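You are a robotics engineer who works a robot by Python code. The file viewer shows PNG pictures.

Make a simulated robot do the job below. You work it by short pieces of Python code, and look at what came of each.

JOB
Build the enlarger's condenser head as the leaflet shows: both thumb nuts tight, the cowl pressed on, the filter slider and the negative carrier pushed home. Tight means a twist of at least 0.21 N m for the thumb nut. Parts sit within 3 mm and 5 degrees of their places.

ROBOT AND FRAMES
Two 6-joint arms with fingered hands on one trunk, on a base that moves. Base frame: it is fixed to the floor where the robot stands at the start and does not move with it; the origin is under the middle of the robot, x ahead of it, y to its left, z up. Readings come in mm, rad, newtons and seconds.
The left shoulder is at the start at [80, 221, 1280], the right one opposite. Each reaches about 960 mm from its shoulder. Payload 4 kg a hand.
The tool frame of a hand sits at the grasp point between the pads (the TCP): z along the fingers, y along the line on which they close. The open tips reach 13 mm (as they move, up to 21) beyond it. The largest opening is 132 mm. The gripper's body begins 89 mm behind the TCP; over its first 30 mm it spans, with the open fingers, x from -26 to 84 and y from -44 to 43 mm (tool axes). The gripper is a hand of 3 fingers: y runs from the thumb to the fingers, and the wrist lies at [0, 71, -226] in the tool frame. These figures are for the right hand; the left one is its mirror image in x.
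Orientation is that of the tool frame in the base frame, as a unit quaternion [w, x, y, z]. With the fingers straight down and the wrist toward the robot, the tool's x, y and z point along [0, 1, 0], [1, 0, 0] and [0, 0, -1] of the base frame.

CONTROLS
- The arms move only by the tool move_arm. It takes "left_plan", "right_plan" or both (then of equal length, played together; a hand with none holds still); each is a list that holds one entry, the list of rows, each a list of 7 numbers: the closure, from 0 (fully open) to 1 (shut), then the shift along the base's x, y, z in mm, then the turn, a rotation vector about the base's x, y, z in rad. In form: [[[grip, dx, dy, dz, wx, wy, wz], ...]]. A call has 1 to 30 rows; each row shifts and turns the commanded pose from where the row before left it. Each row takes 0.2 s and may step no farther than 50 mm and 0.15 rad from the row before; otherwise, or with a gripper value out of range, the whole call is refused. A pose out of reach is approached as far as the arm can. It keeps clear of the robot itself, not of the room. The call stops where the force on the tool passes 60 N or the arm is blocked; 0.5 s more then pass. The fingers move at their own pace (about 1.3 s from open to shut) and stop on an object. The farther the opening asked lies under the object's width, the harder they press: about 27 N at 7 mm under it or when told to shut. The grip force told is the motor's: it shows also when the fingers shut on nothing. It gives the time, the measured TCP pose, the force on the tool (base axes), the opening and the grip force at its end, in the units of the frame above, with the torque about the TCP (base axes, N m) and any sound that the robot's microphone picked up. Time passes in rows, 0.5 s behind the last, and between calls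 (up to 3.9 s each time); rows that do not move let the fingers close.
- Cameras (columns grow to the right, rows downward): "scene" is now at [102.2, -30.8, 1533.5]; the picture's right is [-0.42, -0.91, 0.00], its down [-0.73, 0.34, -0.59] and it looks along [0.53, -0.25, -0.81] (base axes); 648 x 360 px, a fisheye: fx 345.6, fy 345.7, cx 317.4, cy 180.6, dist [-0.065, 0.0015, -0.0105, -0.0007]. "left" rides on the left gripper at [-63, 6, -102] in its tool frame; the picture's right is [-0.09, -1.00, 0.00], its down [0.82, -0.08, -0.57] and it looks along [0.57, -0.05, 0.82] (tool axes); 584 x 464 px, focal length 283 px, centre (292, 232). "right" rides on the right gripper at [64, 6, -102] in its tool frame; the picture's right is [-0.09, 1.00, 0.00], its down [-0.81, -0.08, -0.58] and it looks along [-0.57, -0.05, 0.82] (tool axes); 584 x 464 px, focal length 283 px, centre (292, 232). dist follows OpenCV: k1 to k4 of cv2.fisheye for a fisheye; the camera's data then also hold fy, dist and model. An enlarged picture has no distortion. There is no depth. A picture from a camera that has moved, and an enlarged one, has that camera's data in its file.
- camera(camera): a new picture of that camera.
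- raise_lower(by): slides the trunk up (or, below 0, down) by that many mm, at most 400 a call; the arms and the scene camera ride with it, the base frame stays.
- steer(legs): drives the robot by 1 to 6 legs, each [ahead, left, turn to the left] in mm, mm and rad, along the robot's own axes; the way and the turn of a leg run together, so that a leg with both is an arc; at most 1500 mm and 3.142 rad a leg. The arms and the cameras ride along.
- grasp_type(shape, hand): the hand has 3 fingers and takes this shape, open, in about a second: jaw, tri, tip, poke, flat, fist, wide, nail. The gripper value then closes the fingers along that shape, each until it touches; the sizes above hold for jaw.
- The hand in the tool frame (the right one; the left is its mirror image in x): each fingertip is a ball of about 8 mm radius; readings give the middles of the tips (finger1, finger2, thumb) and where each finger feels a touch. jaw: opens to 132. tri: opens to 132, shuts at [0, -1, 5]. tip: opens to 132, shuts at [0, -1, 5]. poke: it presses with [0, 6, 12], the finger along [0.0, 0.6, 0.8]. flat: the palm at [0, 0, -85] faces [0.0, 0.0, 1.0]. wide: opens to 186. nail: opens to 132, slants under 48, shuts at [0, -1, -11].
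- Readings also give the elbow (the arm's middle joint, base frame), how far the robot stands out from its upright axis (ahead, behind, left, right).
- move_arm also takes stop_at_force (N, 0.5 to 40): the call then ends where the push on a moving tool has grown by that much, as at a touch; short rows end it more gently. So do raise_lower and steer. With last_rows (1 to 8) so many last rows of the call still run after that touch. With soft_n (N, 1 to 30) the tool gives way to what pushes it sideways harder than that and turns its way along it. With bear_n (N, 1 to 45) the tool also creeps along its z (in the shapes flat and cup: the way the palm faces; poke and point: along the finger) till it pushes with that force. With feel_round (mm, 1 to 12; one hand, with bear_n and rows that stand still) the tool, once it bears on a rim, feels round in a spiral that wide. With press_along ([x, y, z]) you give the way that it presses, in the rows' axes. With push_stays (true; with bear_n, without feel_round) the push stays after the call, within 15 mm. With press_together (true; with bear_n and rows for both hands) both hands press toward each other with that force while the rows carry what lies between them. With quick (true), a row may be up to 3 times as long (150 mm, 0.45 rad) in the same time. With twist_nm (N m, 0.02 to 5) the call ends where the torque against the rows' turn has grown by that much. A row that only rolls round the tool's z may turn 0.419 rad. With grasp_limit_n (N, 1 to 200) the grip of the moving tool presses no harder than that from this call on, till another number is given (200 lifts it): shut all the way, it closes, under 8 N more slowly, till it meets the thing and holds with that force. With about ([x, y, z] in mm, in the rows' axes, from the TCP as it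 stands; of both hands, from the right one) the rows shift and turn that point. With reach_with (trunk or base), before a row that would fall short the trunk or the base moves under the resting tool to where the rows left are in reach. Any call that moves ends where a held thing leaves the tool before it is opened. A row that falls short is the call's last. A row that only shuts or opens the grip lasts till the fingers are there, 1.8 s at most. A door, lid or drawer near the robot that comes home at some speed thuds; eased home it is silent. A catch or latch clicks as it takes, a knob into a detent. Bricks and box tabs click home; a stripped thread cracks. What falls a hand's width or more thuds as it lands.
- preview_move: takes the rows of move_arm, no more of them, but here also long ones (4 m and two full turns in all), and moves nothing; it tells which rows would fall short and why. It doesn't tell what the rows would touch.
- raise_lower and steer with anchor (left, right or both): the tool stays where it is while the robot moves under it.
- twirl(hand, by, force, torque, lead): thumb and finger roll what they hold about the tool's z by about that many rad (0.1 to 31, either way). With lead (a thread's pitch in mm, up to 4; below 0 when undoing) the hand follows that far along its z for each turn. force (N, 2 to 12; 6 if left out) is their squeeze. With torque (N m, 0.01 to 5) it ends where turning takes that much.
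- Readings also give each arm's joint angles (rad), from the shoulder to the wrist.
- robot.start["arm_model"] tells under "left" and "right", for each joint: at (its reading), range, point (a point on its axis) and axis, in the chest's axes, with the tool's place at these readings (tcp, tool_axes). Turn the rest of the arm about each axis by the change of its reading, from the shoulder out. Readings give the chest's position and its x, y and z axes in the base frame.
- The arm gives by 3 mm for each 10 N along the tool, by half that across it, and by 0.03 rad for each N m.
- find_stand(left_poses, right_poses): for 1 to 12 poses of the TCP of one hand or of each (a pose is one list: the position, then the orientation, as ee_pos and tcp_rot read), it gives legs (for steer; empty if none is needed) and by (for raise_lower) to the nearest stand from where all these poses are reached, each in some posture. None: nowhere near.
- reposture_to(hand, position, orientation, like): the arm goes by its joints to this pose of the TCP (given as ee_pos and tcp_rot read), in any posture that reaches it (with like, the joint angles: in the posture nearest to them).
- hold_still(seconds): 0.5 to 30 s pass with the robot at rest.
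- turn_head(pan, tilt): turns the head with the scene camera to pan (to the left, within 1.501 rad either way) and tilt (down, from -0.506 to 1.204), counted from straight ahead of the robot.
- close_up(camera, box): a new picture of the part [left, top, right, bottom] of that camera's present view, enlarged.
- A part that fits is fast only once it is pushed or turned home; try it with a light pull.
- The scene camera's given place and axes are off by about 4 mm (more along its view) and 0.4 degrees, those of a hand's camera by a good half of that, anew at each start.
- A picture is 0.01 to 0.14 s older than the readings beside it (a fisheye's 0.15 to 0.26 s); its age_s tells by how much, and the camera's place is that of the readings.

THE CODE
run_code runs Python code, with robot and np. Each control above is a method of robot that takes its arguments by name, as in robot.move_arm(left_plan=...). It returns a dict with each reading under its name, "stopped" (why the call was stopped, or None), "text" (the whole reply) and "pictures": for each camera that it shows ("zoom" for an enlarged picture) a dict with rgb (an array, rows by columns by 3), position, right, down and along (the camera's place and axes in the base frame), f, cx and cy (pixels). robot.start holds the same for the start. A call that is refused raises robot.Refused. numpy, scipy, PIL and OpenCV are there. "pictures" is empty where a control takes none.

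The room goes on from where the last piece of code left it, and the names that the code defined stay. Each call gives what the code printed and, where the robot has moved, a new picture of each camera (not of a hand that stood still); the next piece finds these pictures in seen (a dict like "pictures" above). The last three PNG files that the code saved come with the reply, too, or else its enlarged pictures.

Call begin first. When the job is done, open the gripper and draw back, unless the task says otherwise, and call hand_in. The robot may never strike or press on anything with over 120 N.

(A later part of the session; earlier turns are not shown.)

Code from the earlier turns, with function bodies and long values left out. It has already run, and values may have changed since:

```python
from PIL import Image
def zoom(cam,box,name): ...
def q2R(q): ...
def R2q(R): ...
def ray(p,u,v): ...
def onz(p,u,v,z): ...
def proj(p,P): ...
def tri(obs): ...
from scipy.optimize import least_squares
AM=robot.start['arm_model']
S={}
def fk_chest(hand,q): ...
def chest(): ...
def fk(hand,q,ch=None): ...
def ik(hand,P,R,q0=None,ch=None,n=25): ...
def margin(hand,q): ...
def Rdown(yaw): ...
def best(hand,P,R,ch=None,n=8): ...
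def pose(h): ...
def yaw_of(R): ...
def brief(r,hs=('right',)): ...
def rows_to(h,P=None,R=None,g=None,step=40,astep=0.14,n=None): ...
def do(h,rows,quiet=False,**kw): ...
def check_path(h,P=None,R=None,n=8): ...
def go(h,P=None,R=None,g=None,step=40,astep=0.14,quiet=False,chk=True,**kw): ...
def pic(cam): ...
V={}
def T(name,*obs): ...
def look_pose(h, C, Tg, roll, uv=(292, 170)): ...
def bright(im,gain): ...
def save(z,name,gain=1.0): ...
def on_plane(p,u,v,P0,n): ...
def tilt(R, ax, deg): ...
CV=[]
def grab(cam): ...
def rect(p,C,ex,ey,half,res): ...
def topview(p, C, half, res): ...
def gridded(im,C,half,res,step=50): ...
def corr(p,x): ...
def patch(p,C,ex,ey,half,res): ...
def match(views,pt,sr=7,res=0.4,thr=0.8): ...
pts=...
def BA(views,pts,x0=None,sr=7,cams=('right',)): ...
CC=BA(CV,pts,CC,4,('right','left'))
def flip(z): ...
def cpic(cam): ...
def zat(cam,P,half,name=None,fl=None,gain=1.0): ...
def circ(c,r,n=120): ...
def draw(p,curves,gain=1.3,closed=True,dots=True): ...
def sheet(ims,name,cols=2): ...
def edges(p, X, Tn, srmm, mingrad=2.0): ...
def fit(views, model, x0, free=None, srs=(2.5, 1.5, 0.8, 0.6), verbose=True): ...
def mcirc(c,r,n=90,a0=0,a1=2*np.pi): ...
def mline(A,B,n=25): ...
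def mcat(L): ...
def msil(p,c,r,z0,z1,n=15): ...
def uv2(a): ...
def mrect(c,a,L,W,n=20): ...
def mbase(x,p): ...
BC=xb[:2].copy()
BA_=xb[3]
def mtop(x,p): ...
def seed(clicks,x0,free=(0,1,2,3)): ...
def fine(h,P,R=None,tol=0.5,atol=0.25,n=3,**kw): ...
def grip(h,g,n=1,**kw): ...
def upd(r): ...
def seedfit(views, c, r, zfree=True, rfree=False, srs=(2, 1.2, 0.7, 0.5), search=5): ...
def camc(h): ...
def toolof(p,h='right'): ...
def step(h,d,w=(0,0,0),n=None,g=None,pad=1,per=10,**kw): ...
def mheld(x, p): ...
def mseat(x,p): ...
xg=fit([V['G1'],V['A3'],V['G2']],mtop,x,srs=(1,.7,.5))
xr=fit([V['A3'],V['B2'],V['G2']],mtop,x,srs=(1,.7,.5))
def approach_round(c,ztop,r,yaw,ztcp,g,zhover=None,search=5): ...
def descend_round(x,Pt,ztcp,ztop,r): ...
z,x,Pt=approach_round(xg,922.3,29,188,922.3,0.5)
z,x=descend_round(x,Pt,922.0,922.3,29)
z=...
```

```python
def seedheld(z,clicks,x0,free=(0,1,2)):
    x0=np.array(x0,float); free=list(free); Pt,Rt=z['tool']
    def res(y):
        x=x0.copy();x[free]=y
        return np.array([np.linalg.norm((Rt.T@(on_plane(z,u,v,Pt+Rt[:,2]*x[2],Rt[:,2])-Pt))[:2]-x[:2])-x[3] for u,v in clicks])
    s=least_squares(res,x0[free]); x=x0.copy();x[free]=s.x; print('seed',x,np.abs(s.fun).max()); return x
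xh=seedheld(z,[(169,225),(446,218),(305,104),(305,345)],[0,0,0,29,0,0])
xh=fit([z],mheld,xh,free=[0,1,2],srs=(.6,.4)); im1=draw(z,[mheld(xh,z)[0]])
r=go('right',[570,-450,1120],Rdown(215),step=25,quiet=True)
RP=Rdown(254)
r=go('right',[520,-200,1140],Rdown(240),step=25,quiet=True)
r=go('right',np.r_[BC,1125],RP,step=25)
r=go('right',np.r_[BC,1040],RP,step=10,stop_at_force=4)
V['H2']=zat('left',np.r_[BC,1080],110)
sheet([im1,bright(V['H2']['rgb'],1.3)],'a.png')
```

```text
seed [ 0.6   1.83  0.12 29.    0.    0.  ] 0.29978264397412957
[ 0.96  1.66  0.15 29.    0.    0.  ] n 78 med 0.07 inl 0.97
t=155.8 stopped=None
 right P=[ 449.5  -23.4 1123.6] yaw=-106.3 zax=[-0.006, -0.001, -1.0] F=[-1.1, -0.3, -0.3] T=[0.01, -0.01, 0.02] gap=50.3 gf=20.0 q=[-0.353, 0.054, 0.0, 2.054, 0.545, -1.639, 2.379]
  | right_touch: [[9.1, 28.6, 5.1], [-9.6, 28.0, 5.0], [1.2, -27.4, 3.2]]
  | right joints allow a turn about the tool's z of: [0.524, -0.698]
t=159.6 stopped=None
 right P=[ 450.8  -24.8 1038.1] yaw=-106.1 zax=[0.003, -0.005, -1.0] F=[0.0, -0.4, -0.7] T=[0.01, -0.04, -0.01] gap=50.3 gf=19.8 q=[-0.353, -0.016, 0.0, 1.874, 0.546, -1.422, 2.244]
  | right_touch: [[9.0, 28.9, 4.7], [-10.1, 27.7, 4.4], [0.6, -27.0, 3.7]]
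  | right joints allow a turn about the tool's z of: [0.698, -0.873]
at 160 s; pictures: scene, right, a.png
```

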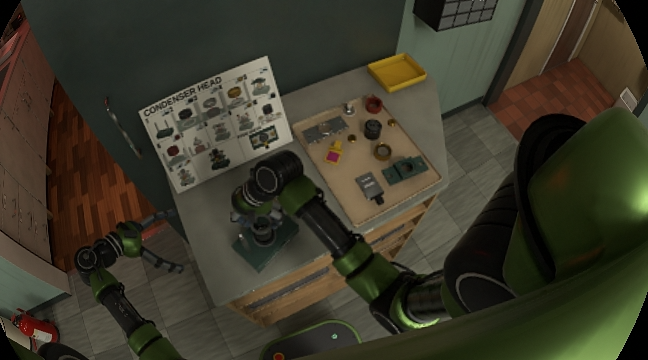

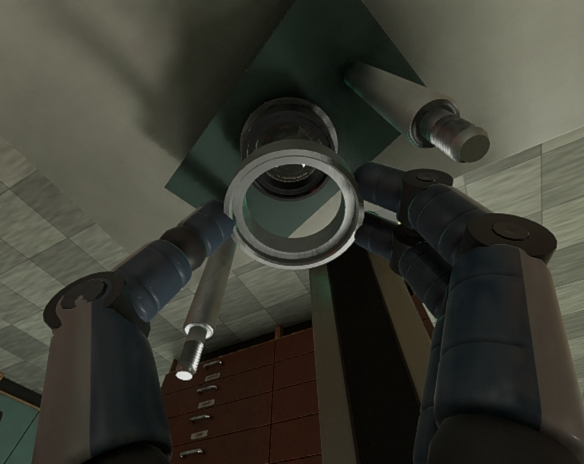

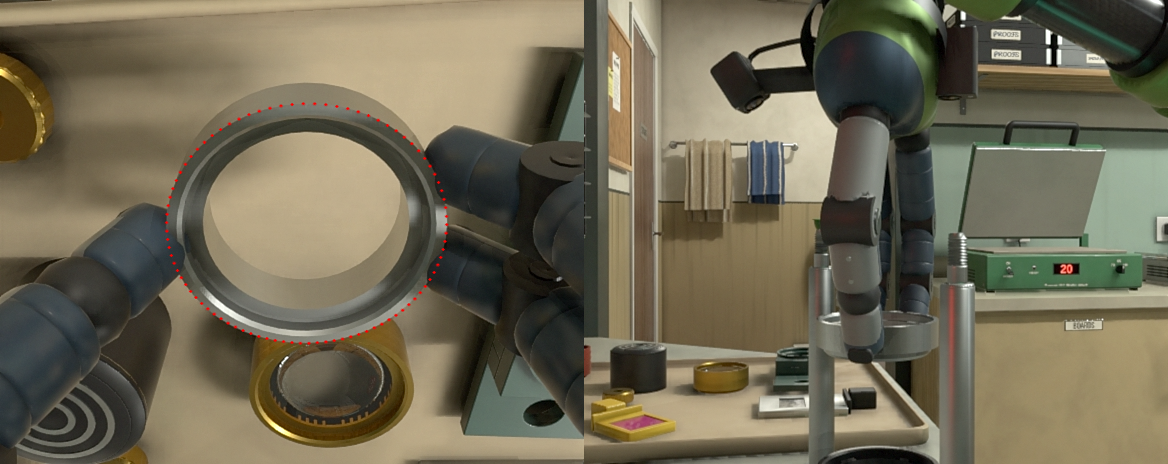

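```python
def mbase2(x,p):
    c=np.r_[x[0],x[1],946.3]; u=uv2(x[2]); Ls=[mrect(c,x[2],170,100,40)]
    for s in (1,-1): Ls+=[msil(p,c+s*60.1*u,6.95,956,1055,20)]
    return mcat(Ls)
def align(xh,ztgt,rt=29,name='a.png',show=True,lz=None):
    upd(robot.hold_still(seconds=0.5))
    z=zat('right',np.r_[BC,ztgt+5],55,fl=False); z['tool']=toolof(z); Pt,Rt=z['tool']
    xh=fit([z],mheld,xh,free=[0,1],srs=(.8,.5)); cen=Pt+Rt@xh[:3]
    zb=cpic('right'); xb1=fit([zb],mbase2,np.r_[BC,BA_],free=[0,1],srs=(2,1,.6))
    xt=fit([z],mtop,np.r_[xb1[:2],ztgt,rt],free=[0,1],srs=(1,.6))
    print('held',cen,'base',xb1[:2],'rim',xt[:2],'diff base',xb1[:2]-cen[:2],'diff rim',xt[:2]-cen[:2],'zax',Rt[:,2].round(3).tolist())
    z2=zat('left',np.r_[BC,lz or ztgt+5],45)
    sheet([draw(z,[mtop(xt,z)[0],mheld(xh,z)[0]],1.6),draw(z2,[mtop(xt,z)[0],mheld(xh,z)[0]],1.6)],name)
    return xh,cen,xb1,xt
Pt,Rt=toolof(cpic('right'))
r=step('right',np.r_[BC,995]-(Pt+Rt@xh[:3]),per=7,stop_at_force=3)
xh,cen,xb1,xt=align(xh,969.8)
```

```text
t=161.7 stopped=None
 right P=[449.8 -22.7 996. ] yaw=-106.1 zax=[0.003, -0.005, -1.0] F=[0.9, 0.0, -0.2] T=[-0.05, -0.02, 0.0] gap=50.3 gf=20.0 q=[-0.361, -0.026, 0.0, 1.761, 0.557, -1.311, 2.183]
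  | right_touch: [[9.0, 28.8, 5.3], [-10.5, 27.6, 4.8], [0.6, -26.6, 3.6]]
  | right joints allow a turn about the tool's z of: [0.698, -1.047]
[ 1.16  1.1   0.15 29.    0.    0.  ] n 79 med 0.11 inl 0.94
[449.43 -25.12 116.32] n 173 med 0.17 inl 0.8
[449.52 -25.16 969.8   29.  ] n 59 med 0.12 inl 0.71
held [449.55 -25.02 996.71] base [449.43 -25.12] rim [449.52 -25.16] diff base [-0.12 -0.11] diff rim [-0.03 -0.14] zax [0.002, -0.005, -1.0]
at 162 s; pictures: scene, right, a.png
```

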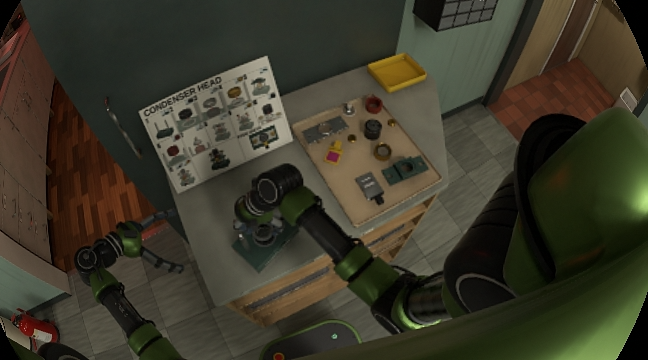

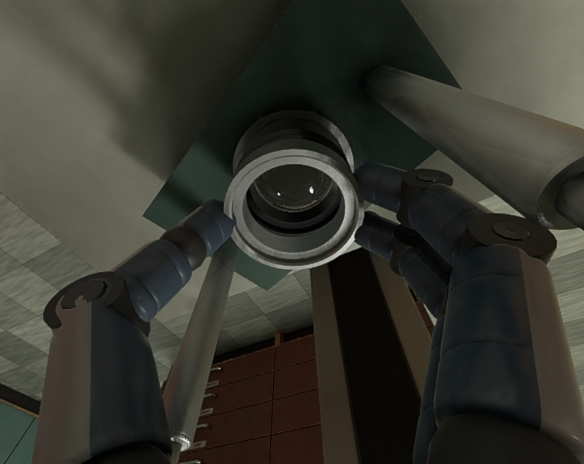

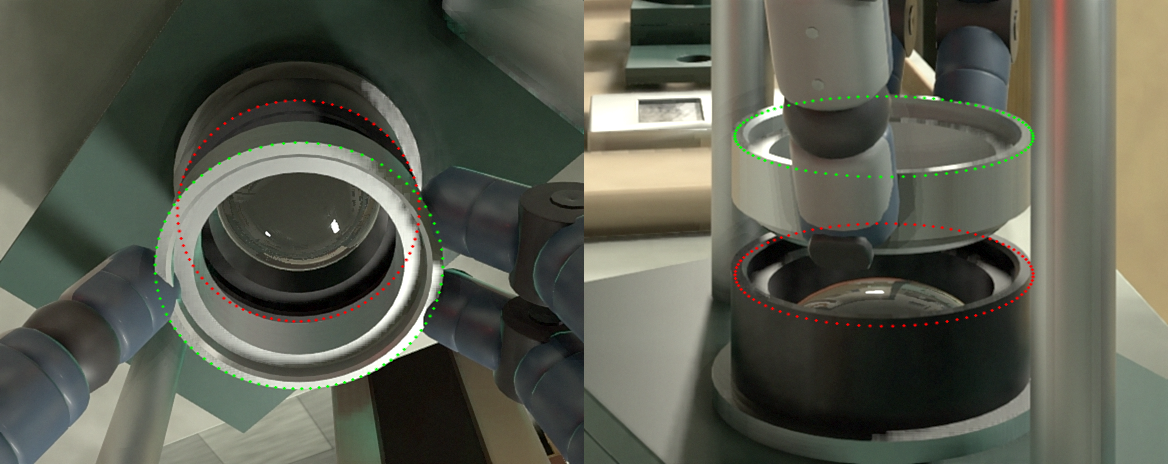

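```python
r=step('right',[0,0,-17],per=1.5,stop_at_force=4)
r=do('right',[[0.8,0,0,0,0,0,0]]*6,bear_n=5,soft_n=1.5)
z2=zat('left',np.r_[BC,975],45,'a.png',gain=1.5)
```

```text
t=165.4 stopped=stopped in row 13 (right hand): the force on the tool changed by as much as was asked; the commanded pose now lies on the row's line, as far along as the tool got
 right P=[450.9 -21.6 981.1] yaw=-106.1 zax=[0.003, -0.005, -1.0] F=[-0.2, -0.7, 0.8] T=[-0.03, 0.02, 0.01] gap=45.7 gf=19.9 q=[-0.363, -0.028, 0.0, 1.721, 0.562, -1.276, 2.162]
  | right_touch: [[9.8, 27.9, 4.6], [-11.2, 28.0, 3.5], [-0.4, -26.8, 2.5]]
  | right joints allow a turn about the tool's z of: [0.698, -1.222]
  | stopped in row 13 (right hand): the force on the tool changed by as much as was asked; the commanded pose now lies on the row's line, as far along as the tool got
t=166.7 stopped=None
 right P=[449.5 -20.  981. ] yaw=-106.3 zax=[0.001, -0.006, -1.0] F=[-0.7, 0.1, 3.6] T=[-0.1, 0.02, -0.01] gap=46.0 gf=19.7 q=[-0.363, -0.026, 0.0, 1.717, 0.56, -1.274, 2.162]
  | right_touch: [[9.7, 28.2, 5.6], [-10.3, 28.1, 3.7], [0.0, -27.2, 3.9]]
  | right joints allow a turn about the tool's z of: [0.698, -1.222]
at 167 s; pictures: scene, right, a.png
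```

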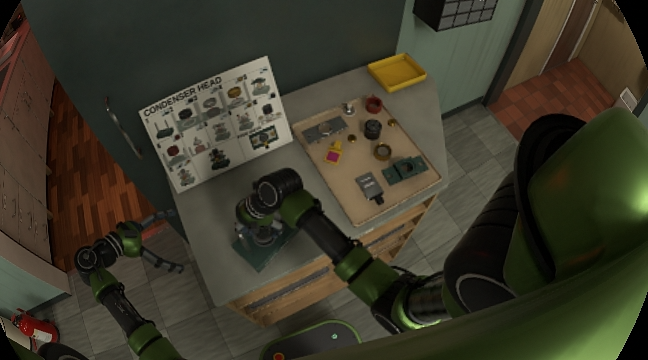

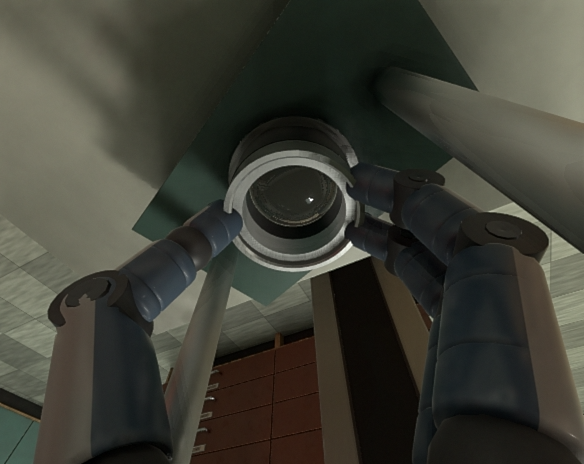

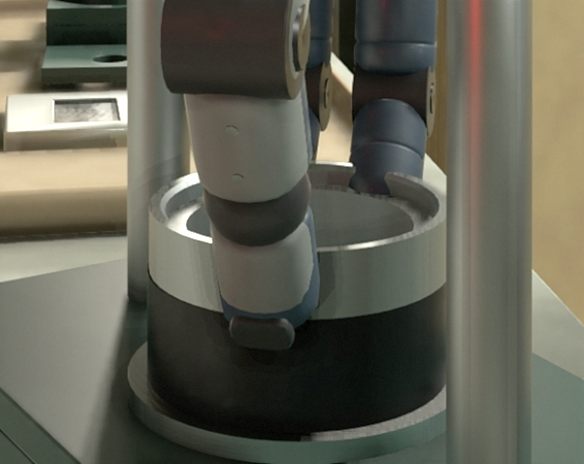

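```python
r=grip('right',0.5,2)
r=step('right',[0,0,50],per=10,stop_at_force=4,quiet=True)
z2=zat('left',np.r_[BC,975],45); z=zat('right',np.r_[BC,982],50,fl=False)
x2=fit([z,z2],mtop,np.r_[BC,981.8,29],free=[0,1,2],srs=(1.5,1,.6))
ims=[draw(z,[mtop(x2,z)[0]],1.6),draw(z2,[mtop(x2,z)[0]],1.6)]
r=go('right',np.r_[BC,1125],RP,step=15,quiet=True,stop_at_force=5)
r=go('right',[540,-300,1120],Rdown(240),step=30,quiet=True)
r=go('right',[581,-465,1020],Rdown(235),step=25,quiet=True)
print(check_path('right',[581,-465.7,925],Rdown(240)))
z,x,Pt=approach_round([581,-465.7],930,29,235,927,0.48,zhover=975)
sheet(ims+[draw(z,[mtop(x,0)[0]])],'a.png')
```

```text
grip 0.5 gap 65.5 gf 0.0 tips [[12.0, 40.9, 4.6], [-12.0, 40.3, 4.7], [0.6, -43.4, 4.7]] F [-0.4, -0.2, -1.0] P [449.2, -19.9, 981.4] [] None
[450.39 -23.84 982.95  29.  ] n 154 med 0.24 inl 0.67
(True, np.float64(0.44402409191854275), array([ 0.58,  0.6 ,  0.  ,  0.65,  0.71, -1.36,  1.32]))
[ 582.23 -465.02  930.     29.  ] n 88 med 0.15 inl 0.93
hover err [1.03 1.72]
at 184 s; pictures: scene, right, a.png
```

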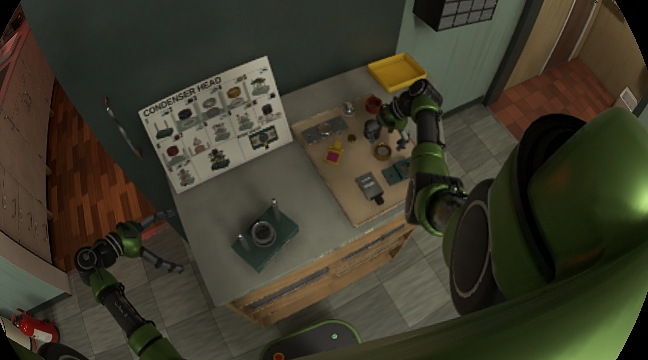

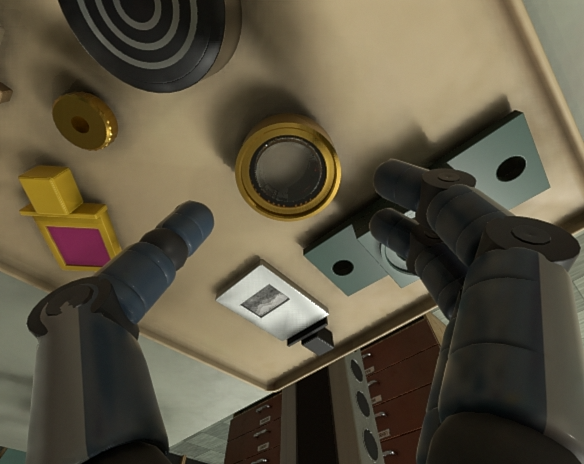

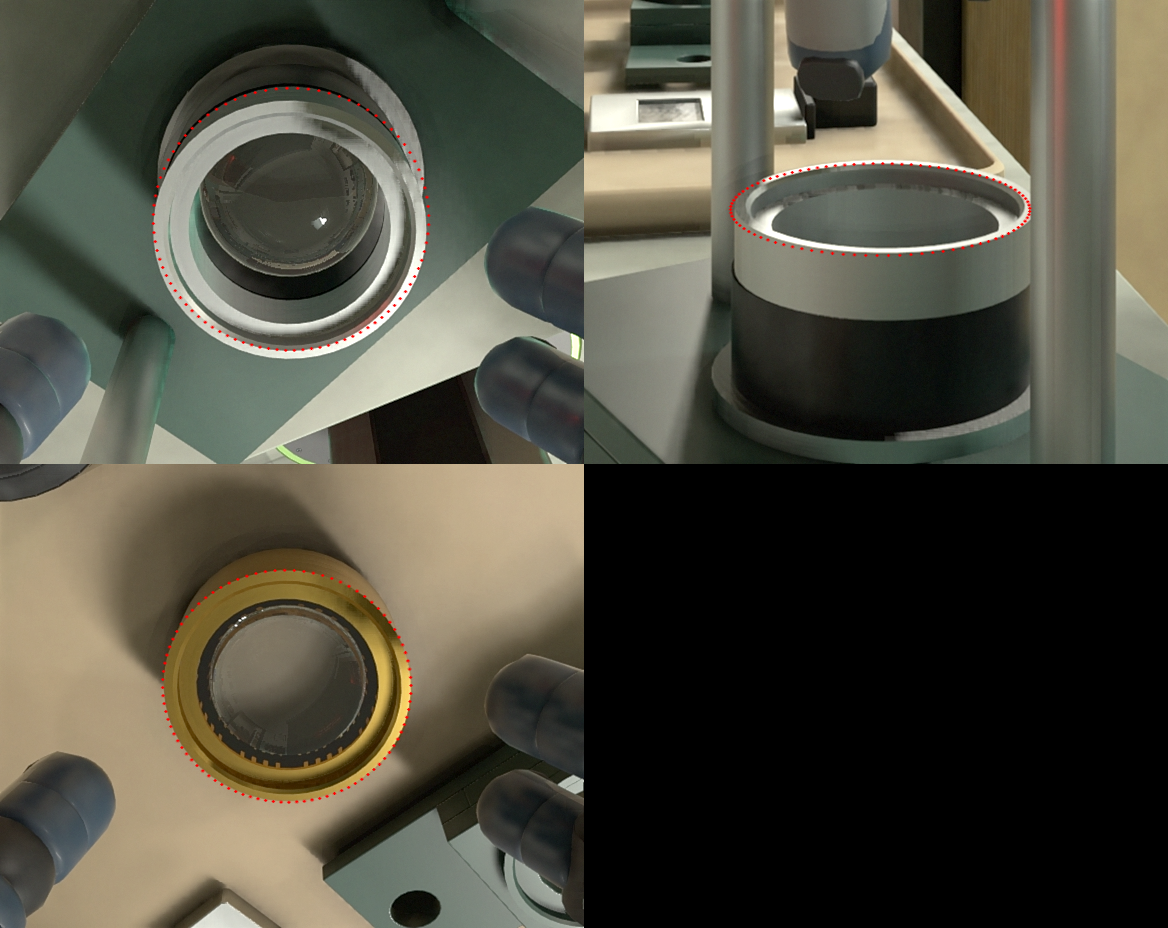

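```python
print(check_path('right',[581,-465.7,925],Rdown(253)))
z,x,Pt=approach_round([581.5,-465.3],930,29,253,927,0.48,zhover=955)
z,x=descend_round(x,Pt,926.5,930,29)
if not S.get('stopped') and np.linalg.norm(x[:2]-toolof(z)[0][:2])<3:
    r=grip('right',0.8,2,grasp_limit_n=15)
    r=step('right',[0,0,45],per=8)
    z=zat('right',pose('right')[0],50,fl=False); z['tool']=toolof(z)
    xh=fit([z],mheld,[0,1,-3,29,0,0],free=[0,1,2],srs=(1.5,1,.6))
    Image.fromarray(draw(z,[mheld(xh,z)[0]])).save('a.png')
```

```text
(True, np.float64(0.4051869956085064), array([ 0.57,  0.72,  0.  ,  0.44,  0.67, -1.42,  1.1 ]))
[ 580.86 -464.14  930.     29.  ] n 90 med 0.03 inl 1.0
hover err [-0.29  1.42]
t=187.9 stopped=None
 right P=[ 582.4 -464.3  926. ] yaw=-107.1 zax=[-0.004, -0.001, -1.0] F=[0.2, 0.2, 0.0] T=[-0.05, 0.0, -0.01] gap=69.0 gf=0.1 q=[0.574, 0.681, 0.0, 0.524, 0.67, -1.459, 1.127]
  | right joints allow a turn about the tool's z of: [1.571, 0.0]
[ 580.37 -464.    930.     29.  ] n 87 med 0.31 inl 0.53
in tool [-0.37 -0.33 -2.43]
 grip 0.8 gap 50.5 gf 14.9 tips [[12.4, 32.7, 4.7], [-11.8, 34.7, 4.3], [-0.4, -34.5, 4.0]] F [-0.2, 0.2, -0.4] P [580.2, -463.6, 926.8] ['right_touch: [[9.9, 27.7, 5.4], [-11.1, 27.7, 5.1], [-0.8, -27.9, 4.8]]'] None
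t=191.5 stopped=None
 right P=[ 582.  -464.   973.3] yaw=-107.0 zax=[-0.004, -0.001, -1.0] F=[-0.2, -1.6, -1.3] T=[0.01, 0.01, 0.0] gap=50.5 gf=14.9 q=[0.574, 0.581, 0.0, 0.845, 0.667, -1.635, 1.265]
  | right_touch: [[10.5, 27.8, 5.5], [-10.9, 27.6, 4.1], [-0.9, -27.8, 4.4]]
  | right joints allow a turn about the tool's z of: [1.571, -0.698]
[-1.16  1.23 -0.81 29.    0.    0.  ] n 70 med 0.15 inl 0.69
at 192 s; pictures: scene, right, a.png
```

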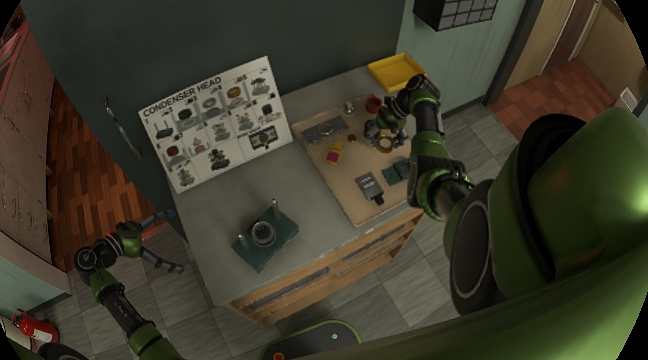

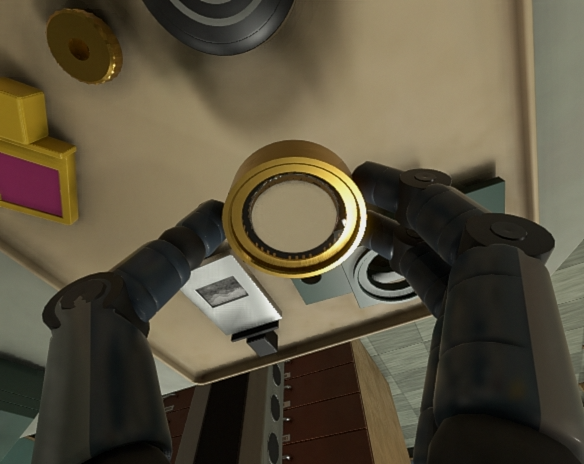

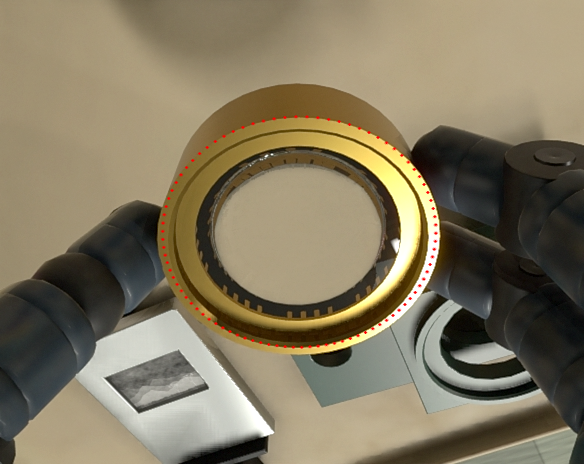

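```python
xh=seedheld(z,[(157,236),(440,228),(297,116),(297,355)],[0,0,0,29,0,0])
xh=fit([z],mheld,xh,free=[0,1,2],srs=(.6,.4))
r=go('right',[560,-420,1100],Rdown(235),step=25,quiet=True)
r=go('right',[520,-200,1140],Rdown(240),step=25,quiet=True)
r=go('right',np.r_[BC,1130],RP,step=25,quiet=True)
r=go('right',np.r_[BC,1045],RP,step=10,stop_at_force=4,quiet=True)
upd(robot.hold_still(seconds=0.5)); zb=cpic('right'); xb1=fit([zb],mbase2,np.r_[BC,BA_],free=[0,1],srs=(3,2,1,.6)); Pt,Rt=toolof(zb)
r=step('right',np.r_[xb1[:2],1014]-(Pt+Rt@xh[:3]),per=7,stop_at_force=3)
xh,cen,xb1,xt=align(xh,981.8,lz=995)
```

```text
seed [ 0.48  1.19 -5.12 29.    0.    0.  ] 0.09851847695222204
[ 0.14  1.18 -4.64 29.    0.    0.  ] n 89 med 0.06 inl 0.99
[450.27 -22.17 116.32] n 189 med 0.26 inl 0.59
t=205.6 stopped=None
 right P=[ 450.9  -21.8 1007.8] yaw=-105.9 zax=[-0.001, -0.008, -1.0] F=[-0.7, 0.3, -2.2] T=[0.03, -0.02, -0.06] gap=50.7 gf=14.7 q=[-0.36, -0.017, 0.0, 1.792, 0.552, -1.354, 2.203]
  | right_touch: [[9.7, 27.2, 5.1], [-11.4, 28.2, 4.6], [-0.6, -28.4, 3.6]]
  | right joints allow a turn about the tool's z of: [0.698, -1.047]
[ 0.42  0.65 -4.64 29.    0.    0.  ] n 72 med 0.09 inl 0.82
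[449.41 -22.66 116.32] n 184 med 0.17 inl 0.79
[448.89 -21.98 981.8   29.  ] n 52 med 0.07 inl 0.77
held [ 449.87  -22.28 1014.82] base [449.41 -22.66] rim [448.89 -21.98] diff base [-0.47 -0.38] diff rim [-0.98  0.3 ] zax [-0.002, -0.007, -1.0]
at 206 s; pictures: scene, right, a.png
```

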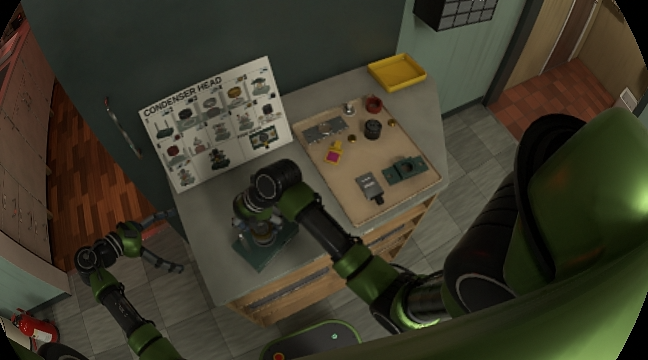

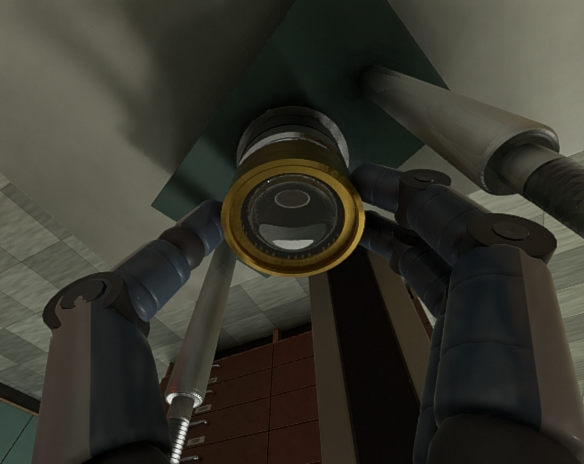

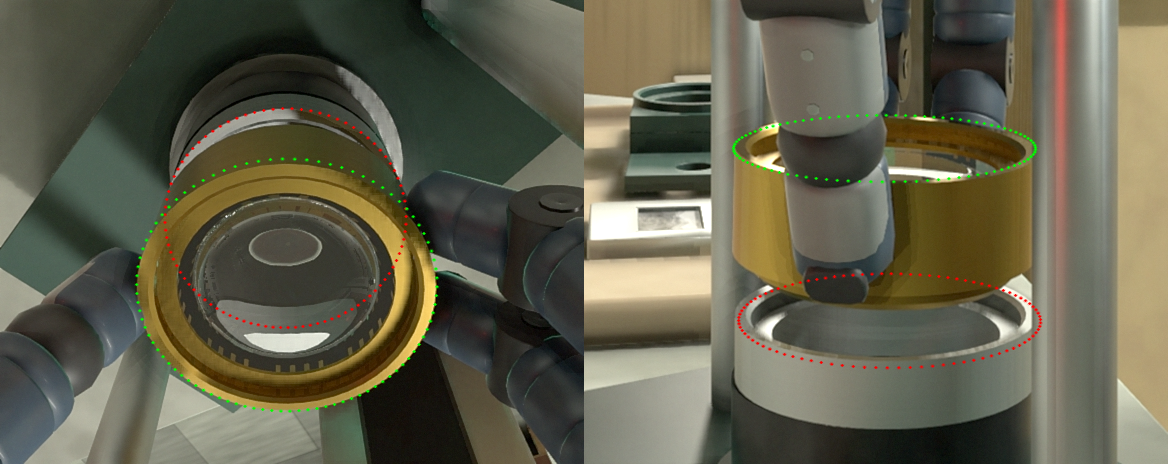

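```python
r=step('right',[-0.5,0,-3],per=1.5,stop_at_force=4,quiet=True,pad=0)
r=step('right',[0,0,-14],per=1.5,stop_at_force=4)
r=do('right',[[0.8,0,0,0,0,0,0]]*6,bear_n=5,soft_n=1.5)
z2=zat('left',np.r_[BC,985],45,'a.png',gain=1.5)
```

```text
t=209.4 stopped=stopped in row 10 (right hand): the force on the tool changed by as much as was asked; the commanded pose now lies on the row's line, as far along as the tool got
 right P=[450.4 -21.7 998. ] yaw=-105.9 zax=[-0.001, -0.008, -1.0] F=[-0.4, -0.2, -0.2] T=[0.02, 0.03, -0.02] gap=50.7 gf=15.0 q=[-0.36, -0.021, 0.0, 1.761, 0.559, -1.325, 2.183]
  | right_touch: [[9.6, 26.4, 4.4], [-11.1, 27.8, 5.2], [-1.2, -27.9, 4.4]]
  | right joints allow a turn about the tool's z of: [0.698, -1.047]
  | stopped in row 10 (right hand): the force on the tool changed by as much as was asked; the commanded pose now lies on the row's line, as far along as the tool got
t=210.8 stopped=None
 right P=[449.6 -21.8 996.6] yaw=-105.9 zax=[-0.001, -0.008, -1.0] F=[0.5, 0.3, 2.7] T=[-0.06, 0.03, -0.03] gap=51.2 gf=15.6 q=[-0.361, -0.021, 0.0, 1.759, 0.555, -1.323, 2.185]
  | right_touch: [[9.7, 28.6, 5.5], [-11.1, 28.3, 4.6], [-1.5, -28.3, 3.5]]
  | right joints allow a turn about the tool's z of: [0.698, -1.047]
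at 211 s; pictures: scene, right, a.png
```

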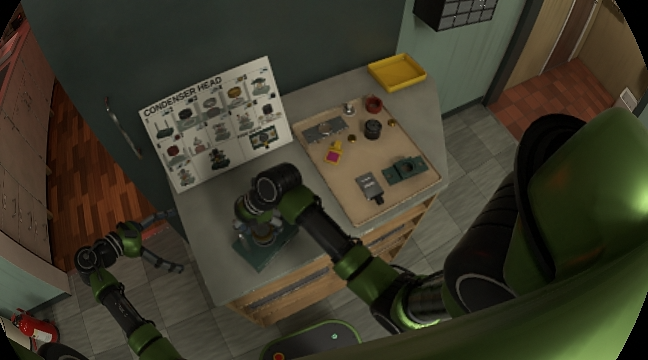

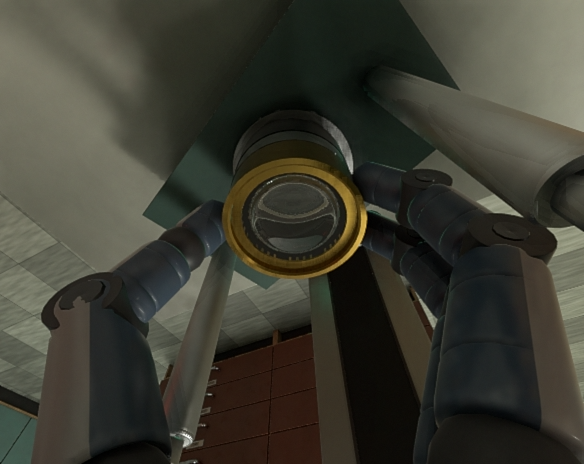

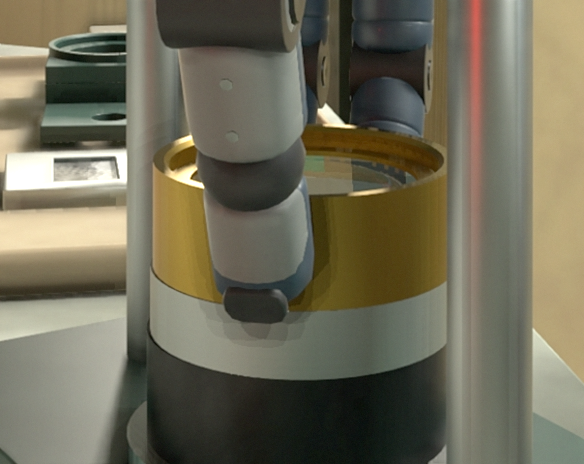

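```python
r=grip('right',0.5,2)
r=step('right',[0,0,40],per=10,stop_at_force=4,quiet=True)
z2=zat('left',np.r_[BC,985],45); z=zat('right',np.r_[BC,1002],50,fl=False)
x3=fit([z],mtop,np.r_[BC,1001.8,29],free=[0,1],srs=(1.5,1,.6))
ims=[draw(z,[mtop(x3,z)[0]],1.6),draw(z2,[mtop(x3,z)[0]],1.6)]
r=go('right',np.r_[BC,1125],RP,step=15,quiet=True,stop_at_force=5)
r=go('right',[520,-300,1120],Rdown(235),step=30,quiet=True)
r=go('right',[495,-505,1030],Rdown(185),step=25,quiet=True); upd(robot.hold_still(seconds=0.5))
V['P1']=zat('right',[495,-505,920],90,fl=False)
r=go('right',[450,-560,1020],Rdown(180),step=25,quiet=True); upd(robot.hold_still(seconds=0.5))
V['P2']=zat('right',[495,-505,920],80,fl=False)
sheet(ims+[bright(V[k]['rgb'],1.3) for k in('P1','P2')],'a.png')
```

```text
grip 0.5 gap 65.1 gf 0.1 tips [[12.7, 39.6, 4.6], [-12.0, 42.1, 4.8], [-0.5, -42.5, 3.8]] F [0.0, -0.6, 0.0] P [449.3, -21.8, 997.0] [] None
[ 449.37  -24.17 1001.8    29.  ] n 54 med 0.26 inl 0.63
at 227 s; pictures: scene, right, a.png
```

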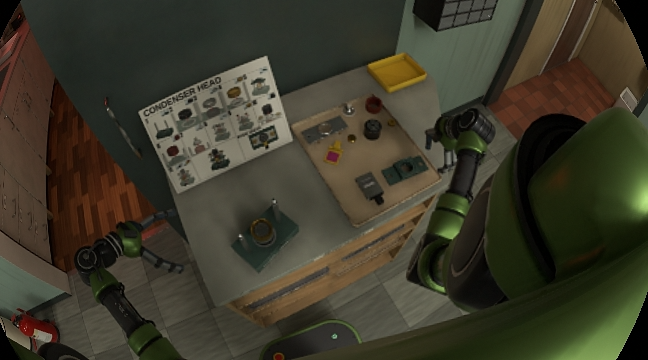

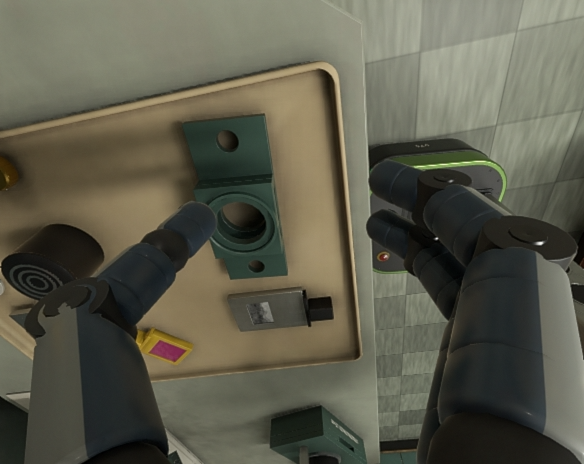

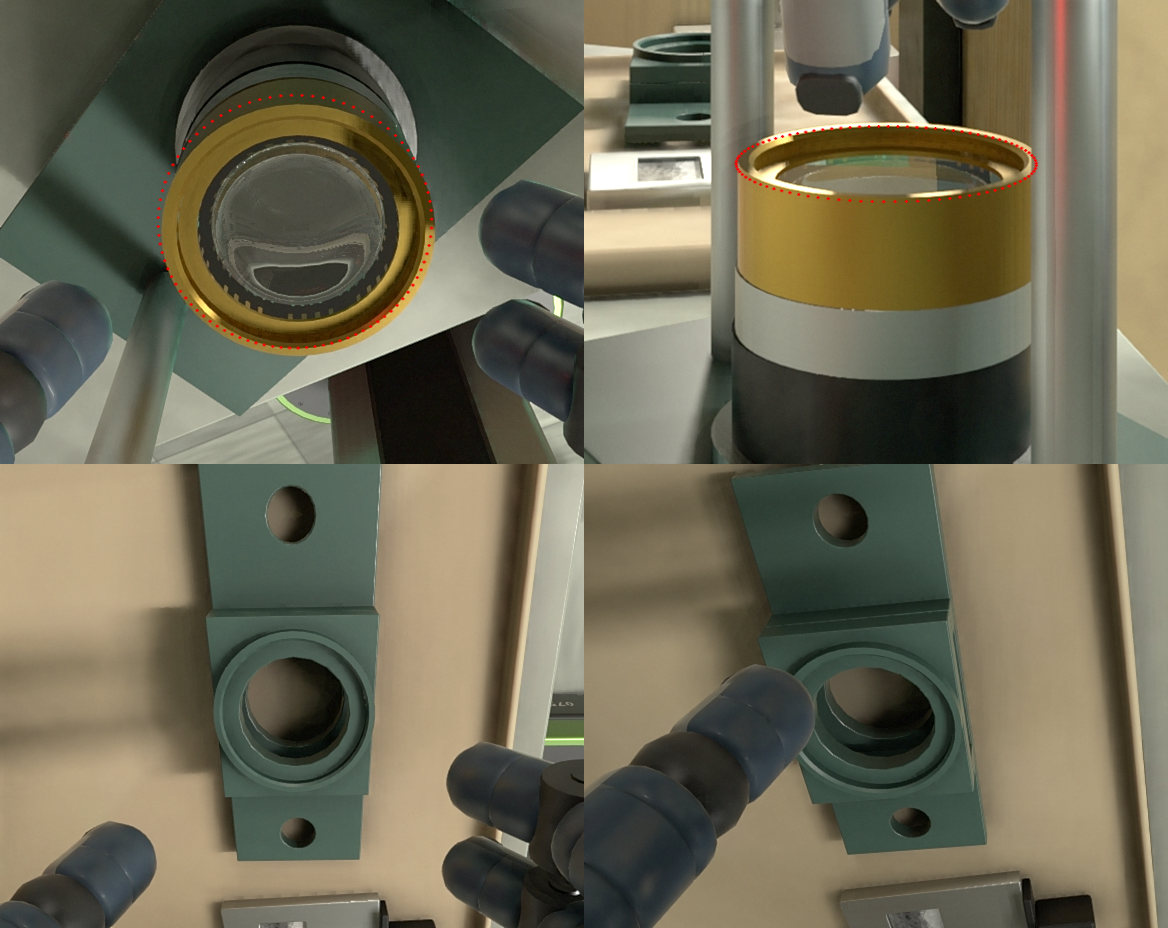

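```python
b1=T('blk1',('P1',206,151),('P2',175,173),('A1',195,265))
b2=T('blk2',('P1',379,150),('P2',365,157),('A1',200,108))
b3=T('blk3',('P1',368,330),('P2',392,326),('A1',377,154))
b4=T('blk4',('P1',224,332),('P2',228,340),('A1',358,304))
w3=T('w3',('P1',360,395),('P2',403,380),('A1',484,178))
w4=T('w4',('P1',237,396),('P2',263,390),('A1',455,319))
h1=T('h1',('P1',290,51),('P2',257,56),('A1',140,165))
h2=T('h2',('P1',297,369),('P2',326,358),('A1',434,243))
def mgreen(x,p):
    cx,cy,zw,a,L,W,sep,rh,zb,Lb,zc,rc=x; u=uv2(a); c=np.array([cx,cy,zw])
    v=uv2(a+90); Ls=[mcirc(c+u*sep/2,rh,30),mcirc(c-u*sep/2,rh,30),mrect([cx,cy,zb],a,Lb,W),mcirc([cx,cy,zc],rc)]
    for s in(1,-1):
        Ls.append(mline(c+s*u*L/2+v*W/2,c+s*u*L/2-v*W/2))
        for t in (1,-1): Ls.append(mline(c+s*u*L/2+t*v*W/2,c+s*u*(Lb/2+8)+t*v*W/2,12))
    return mcat(Ls)
cg=(h1+h2)/2
xgr=fit([V[k] for k in('P1','P2','A1')],mgreen,[cg[0],cg[1],915,90.9,150,58,121,8,930,68,934,29],srs=(1.5,1,.6))
print(check_path('right',[380,-560,1010],Rdown(150)))
z=zat('scene',[495,-505,920],90)
sheet([draw(V[k],[mgreen(xgr,0)[0]]) for k in('P1','P2','A1')]+[bright(z['rgb'],1.5)],'a.png')
```

```text
blk1 [ 522.88 -537.44  932.88] [0.84 0.54 0.35]
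blk2 [ 465.58 -537.42  933.96] [1.05 1.04 0.86]
blk3 [ 464.84 -471.72  933.31] [1.16 0.93 0.48]
blk4 [ 522.91 -470.8   932.62] [0.82 0.84 1.07]
w3 [ 464.87 -430.2   917.55] [1.   0.74 0.31]
w4 [ 522.71 -429.58  916.69] [0.88 0.67 0.54]
h1 [ 494.54 -564.71  916.28] [1.32 0.77 0.62]
h2 [ 494.02 -444.75  917.32] [1.24 0.85 0.51]
[ 494.35 -504.85  916.24   90.2   150.33   57.34  120.51    7.88  933.15   66.3   933.96   28.04] n 827 med 0.2 inl 0.63
(True, np.float64(0.2739922795750269), array([ 0.9 ,  0.01,  0.  ,  1.75,  0.26, -1.12,  2.73]))
at 227 s; pictures: a.png
```

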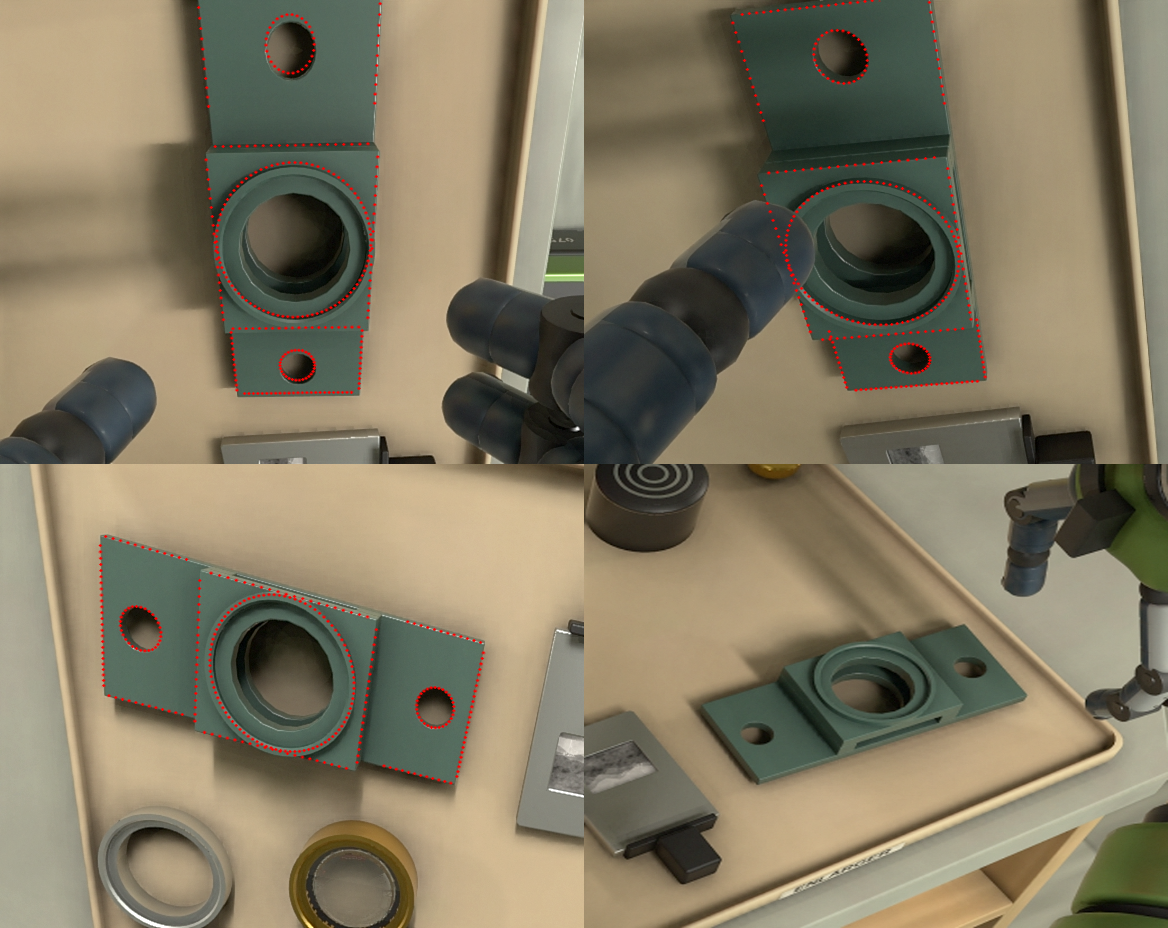

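```python
r=go('right',[380,-560,1010],Rdown(155),step=25,quiet=True); upd(robot.hold_still(seconds=0.5))
V['P3']=zat('right',[470,-505,920],50,'a.png',fl=True,gain=1.5)
V['N1']=zat('right',[470,-372,915],55,'b.png',fl=True,gain=1.5)
```

```text
at 229 s; pictures: scene, right, a.png, b.png
```

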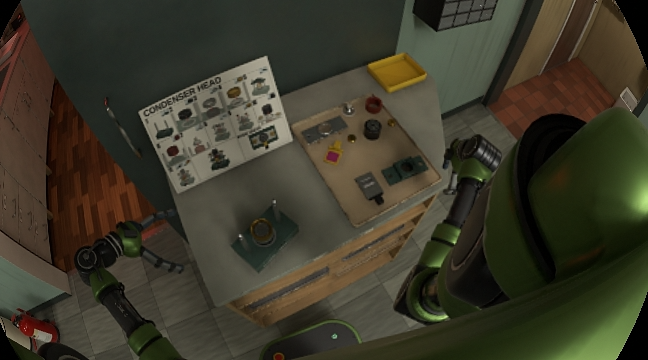

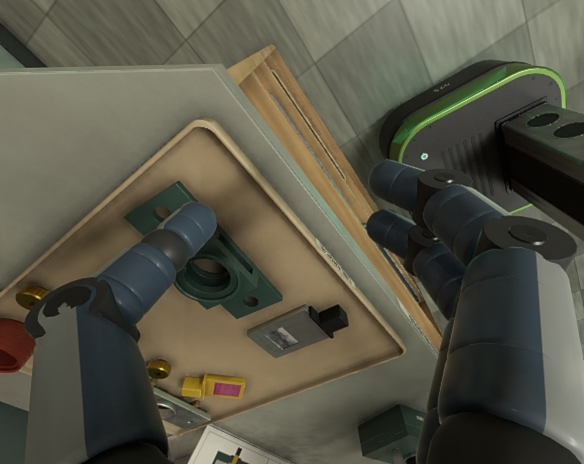

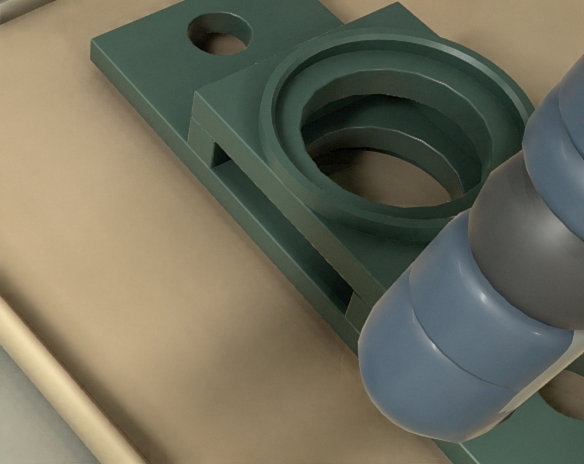

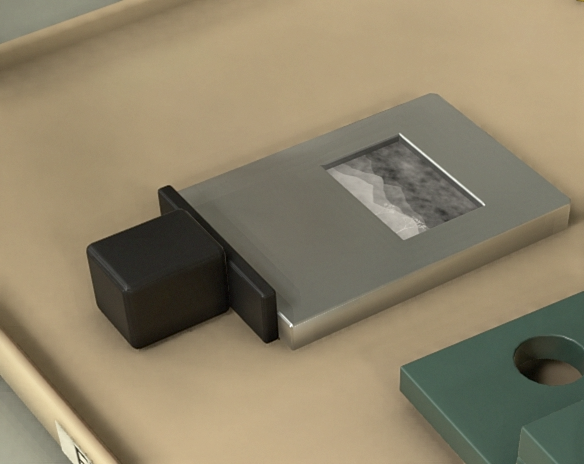

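```python
Xf=np.array([465.2,-504.7,920]); nf=uv2(180.2)
for nm,u,v in [('slotTL',216,142),('slotBL',211,169),('slotTR',354,290),('slotBR',346,315),('blk top',195,91),('wing top',91,40),('wing bot',90,60)]:
    print(nm,on_plane(V['P3'],u,v,Xf,nf))
c,Rc=chest()
for dy in (0,100,150,200,250):
    ch=(c+[0,dy,0],Rc)
    print(dy,[[ (str(q),round(float(margin('right',q)),2)) for q in best('right',np.r_[BC,z],Rdown(206.3),ch,6) if q[5]<0] for z in (1015,1130)], [(str(q),round(float(margin('right',q)),2)) for q in best('right',[494,-504,925],Rdown(180),ch,6) if q[5]<0])
pb=cpic('right'); print('table edge',[onz(pb,u,v,902) for u,v in [(222,67),(330,215),(440,355)]],'robot base',[onz(pb,u,v,230) for u,v in [(390,155),(420,110)]])
```

```text
slotTL [ 465.12 -482.36  927.43]
slotBL [ 465.12 -482.17  918.59]
slotTR [ 465.29 -529.1   927.35]
slotBR [ 465.29 -529.32  919.02]
blk top [ 465.09 -473.11  934.95]
wing top [ 464.94 -431.47  917.89]
wing bot [ 464.94 -431.31  911.26]
0 [[], []] [('[ 0.69  0.19  0.    1.29  0.51 -0.97  2.27]', 0.73)]
100 [[], []] [('[ 0.84  0.41  0.    0.97  0.62 -0.97  2.06]', 0.93)]
150 [[], []] []
200 [[], []] []
250 [[], []] []
table edge [array([ 392.33, -622.26,  902.  ]), array([ 382.42, -487.43,  902.  ]), array([ 354.62, -222.7 ,  902.  ])] robot base [array([ 237.31, -180.22,  230.  ]), array([ 116.08, -264.95,  230.  ])]
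at 229 s; pictures: none, as the robot has not moved
```

```python
def ikb(hand,P,R,ch=None):
    c,Rc=ch or chest(); sh=c+Rc@np.array(AM[hand]['point'][1]); d=Rc.T@(np.array(P)-sh); ph=np.arctan2(d[1],d[0])*(1 if hand=='left' else -1)
    out=[]
    for j5,j6,j7 in [(.5,-1.2,2.2),(-.5,-1.2,-2.2),(.6,-1.5,1.0),(-.6,-1.5,-1.0),(-2.5,1.2,-.9),(2.5,1.2,.9),(1.5,-1.2,0),(-1.5,-1.2,0),(1.5,1.2,0),(-1.5,1.2,0),(1.5,-1.2,2.5),(-1.5,-1.2,-2.5),(1.5,-1.2,-2.5),(-1.5,-1.2,2.5)]:
        for q in ik(hand,np.array(P,float),R,q0=[ph,0.1,0,1.5,j5,j6,j7],ch=ch):
            if not any(np.abs(q-o).max()<.05 for o in out): out.append(q)
    return sorted(out,key=lambda q:-margin(hand,q))
def show(hand,s): return [(str(q),round(float(margin(hand,q)),2)) for q in s]
for dy in (100,150,200,250):
    ch=(c+[0,dy,0],Rc)
    print(dy,[show('right',[q for q in ikb('right',np.r_[BC,z],Rdown(206.3),ch) if q[5]<0]) for z in (1015,1130)], show('right',[q for q in ikb('right',[494,-504,925],Rdown(180),ch) if q[5]<0]))
```

```text
100 [[('[-0.22 -0.17  0.    1.96  0.17 -1.11  2.88]', 0.13)], [('[-0.22 -0.08  0.    2.22  0.16 -1.46  2.94]', 0.07)]] [('[ 0.84  0.41  0.    0.97  0.62 -0.97  2.06]', 0.93)]
150 [[('[-0.06 -0.19  0.    1.98  0.28 -1.15  2.71]', 0.29)], [('[-0.06 -0.1   0.    2.24  0.26 -1.49  2.8 ]', 0.2)]] [('[ 0.9   0.58  0.    0.7   0.68 -0.92  1.92]', 0.66)]
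200 [[('[ 0.11 -0.19  0.    1.98  0.38 -1.2   2.55]', 0.46)], [('[ 0.11 -0.1   0.    2.24  0.35 -1.53  2.67]', 0.33)]] []
250 [[('[ 0.26 -0.16  0.    1.95  0.46 -1.26  2.4 ]', 0.6)], [('[ 0.26 -0.07  0.    2.21  0.44 -1.58  2.55]', 0.35)]] []
at 229 s; pictures: none, as the robot has not moved
```

```python
r=go('right',[420,-600,1060],Rdown(180),step=25,quiet=True)
r=upd(robot.steer(legs=[[0,155,0]],anchor='left')); brief(r,('right','left')); print(S['robot x, y, heading'],S['chest position'])
r=go('right',[494.3,-504.6,1000],Rdown(180.2),step=20,g=0.38); upd(robot.hold_still(seconds=0.5))
z=zat('right',[494,-505,925],85,fl=False)
xg1=fit([z],mgreen,xgr,free=[0,1,3],srs=(3,2,1,.6))
z2=zat('left',np.r_[BC,1000],90)
xb2=fit([z2],mbase2,np.r_[BC,BA_],free=[0,1,2],srs=(3,2,1,.6))
sheet([draw(z,[mgreen(xg1,0)[0]]),draw(z2,[mbase2(xb2,z2)[0]])],'a.png')
```

```text
t=234.2 stopped=None
 right P=[ 421.1 -446.8 1058.9] yaw=-179.7 zax=[-0.001, -0.001, -1.0] F=[-0.5, 0.4, 0.1] T=[-0.01, -0.02, -0.01] gap=65.1 gf=0.1 q=[0.956, 0.241, 0.0, 1.62, 0.559, -1.435, 2.224]
 left P=[ 468.5  194.  1076.4] yaw=171.9 zax=[-0.07, -0.806, -0.588] F=[-0.1, 0.0, 0.0] T=[0.01, 0.01, 0.01] gap=132.1 gf=0.0 q=[0.033, -0.133, 0.0, 1.817, -2.136, 1.037, -0.082]
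[2.9, 154.5, -0.003] [2.6, 153.9, 1580.2]
t=236.0 stopped=None
 right P=[ 493.7 -503.7 1000.3] yaw=-179.6 zax=[-0.003, -0.003, -1.0] F=[0.3, 0.4, 0.3] T=[0.0, 0.01, -0.02] gap=79.9 gf=0.0 q=[0.908, 0.497, 0.0, 1.063, 0.586, -1.157, 2.098]
  | right joints allow a turn about the tool's z of: [0.698, -1.047]
[ 495.66 -504.01  916.24   90.36  150.33   57.34  120.51    7.88  933.15   66.3   933.96   28.04] n 275 med 0.36 inl 0.47
[449.96 -22.71 116.36] n 168 med 0.12 inl 0.84
at 237 s; pictures: scene, right, a.png
```

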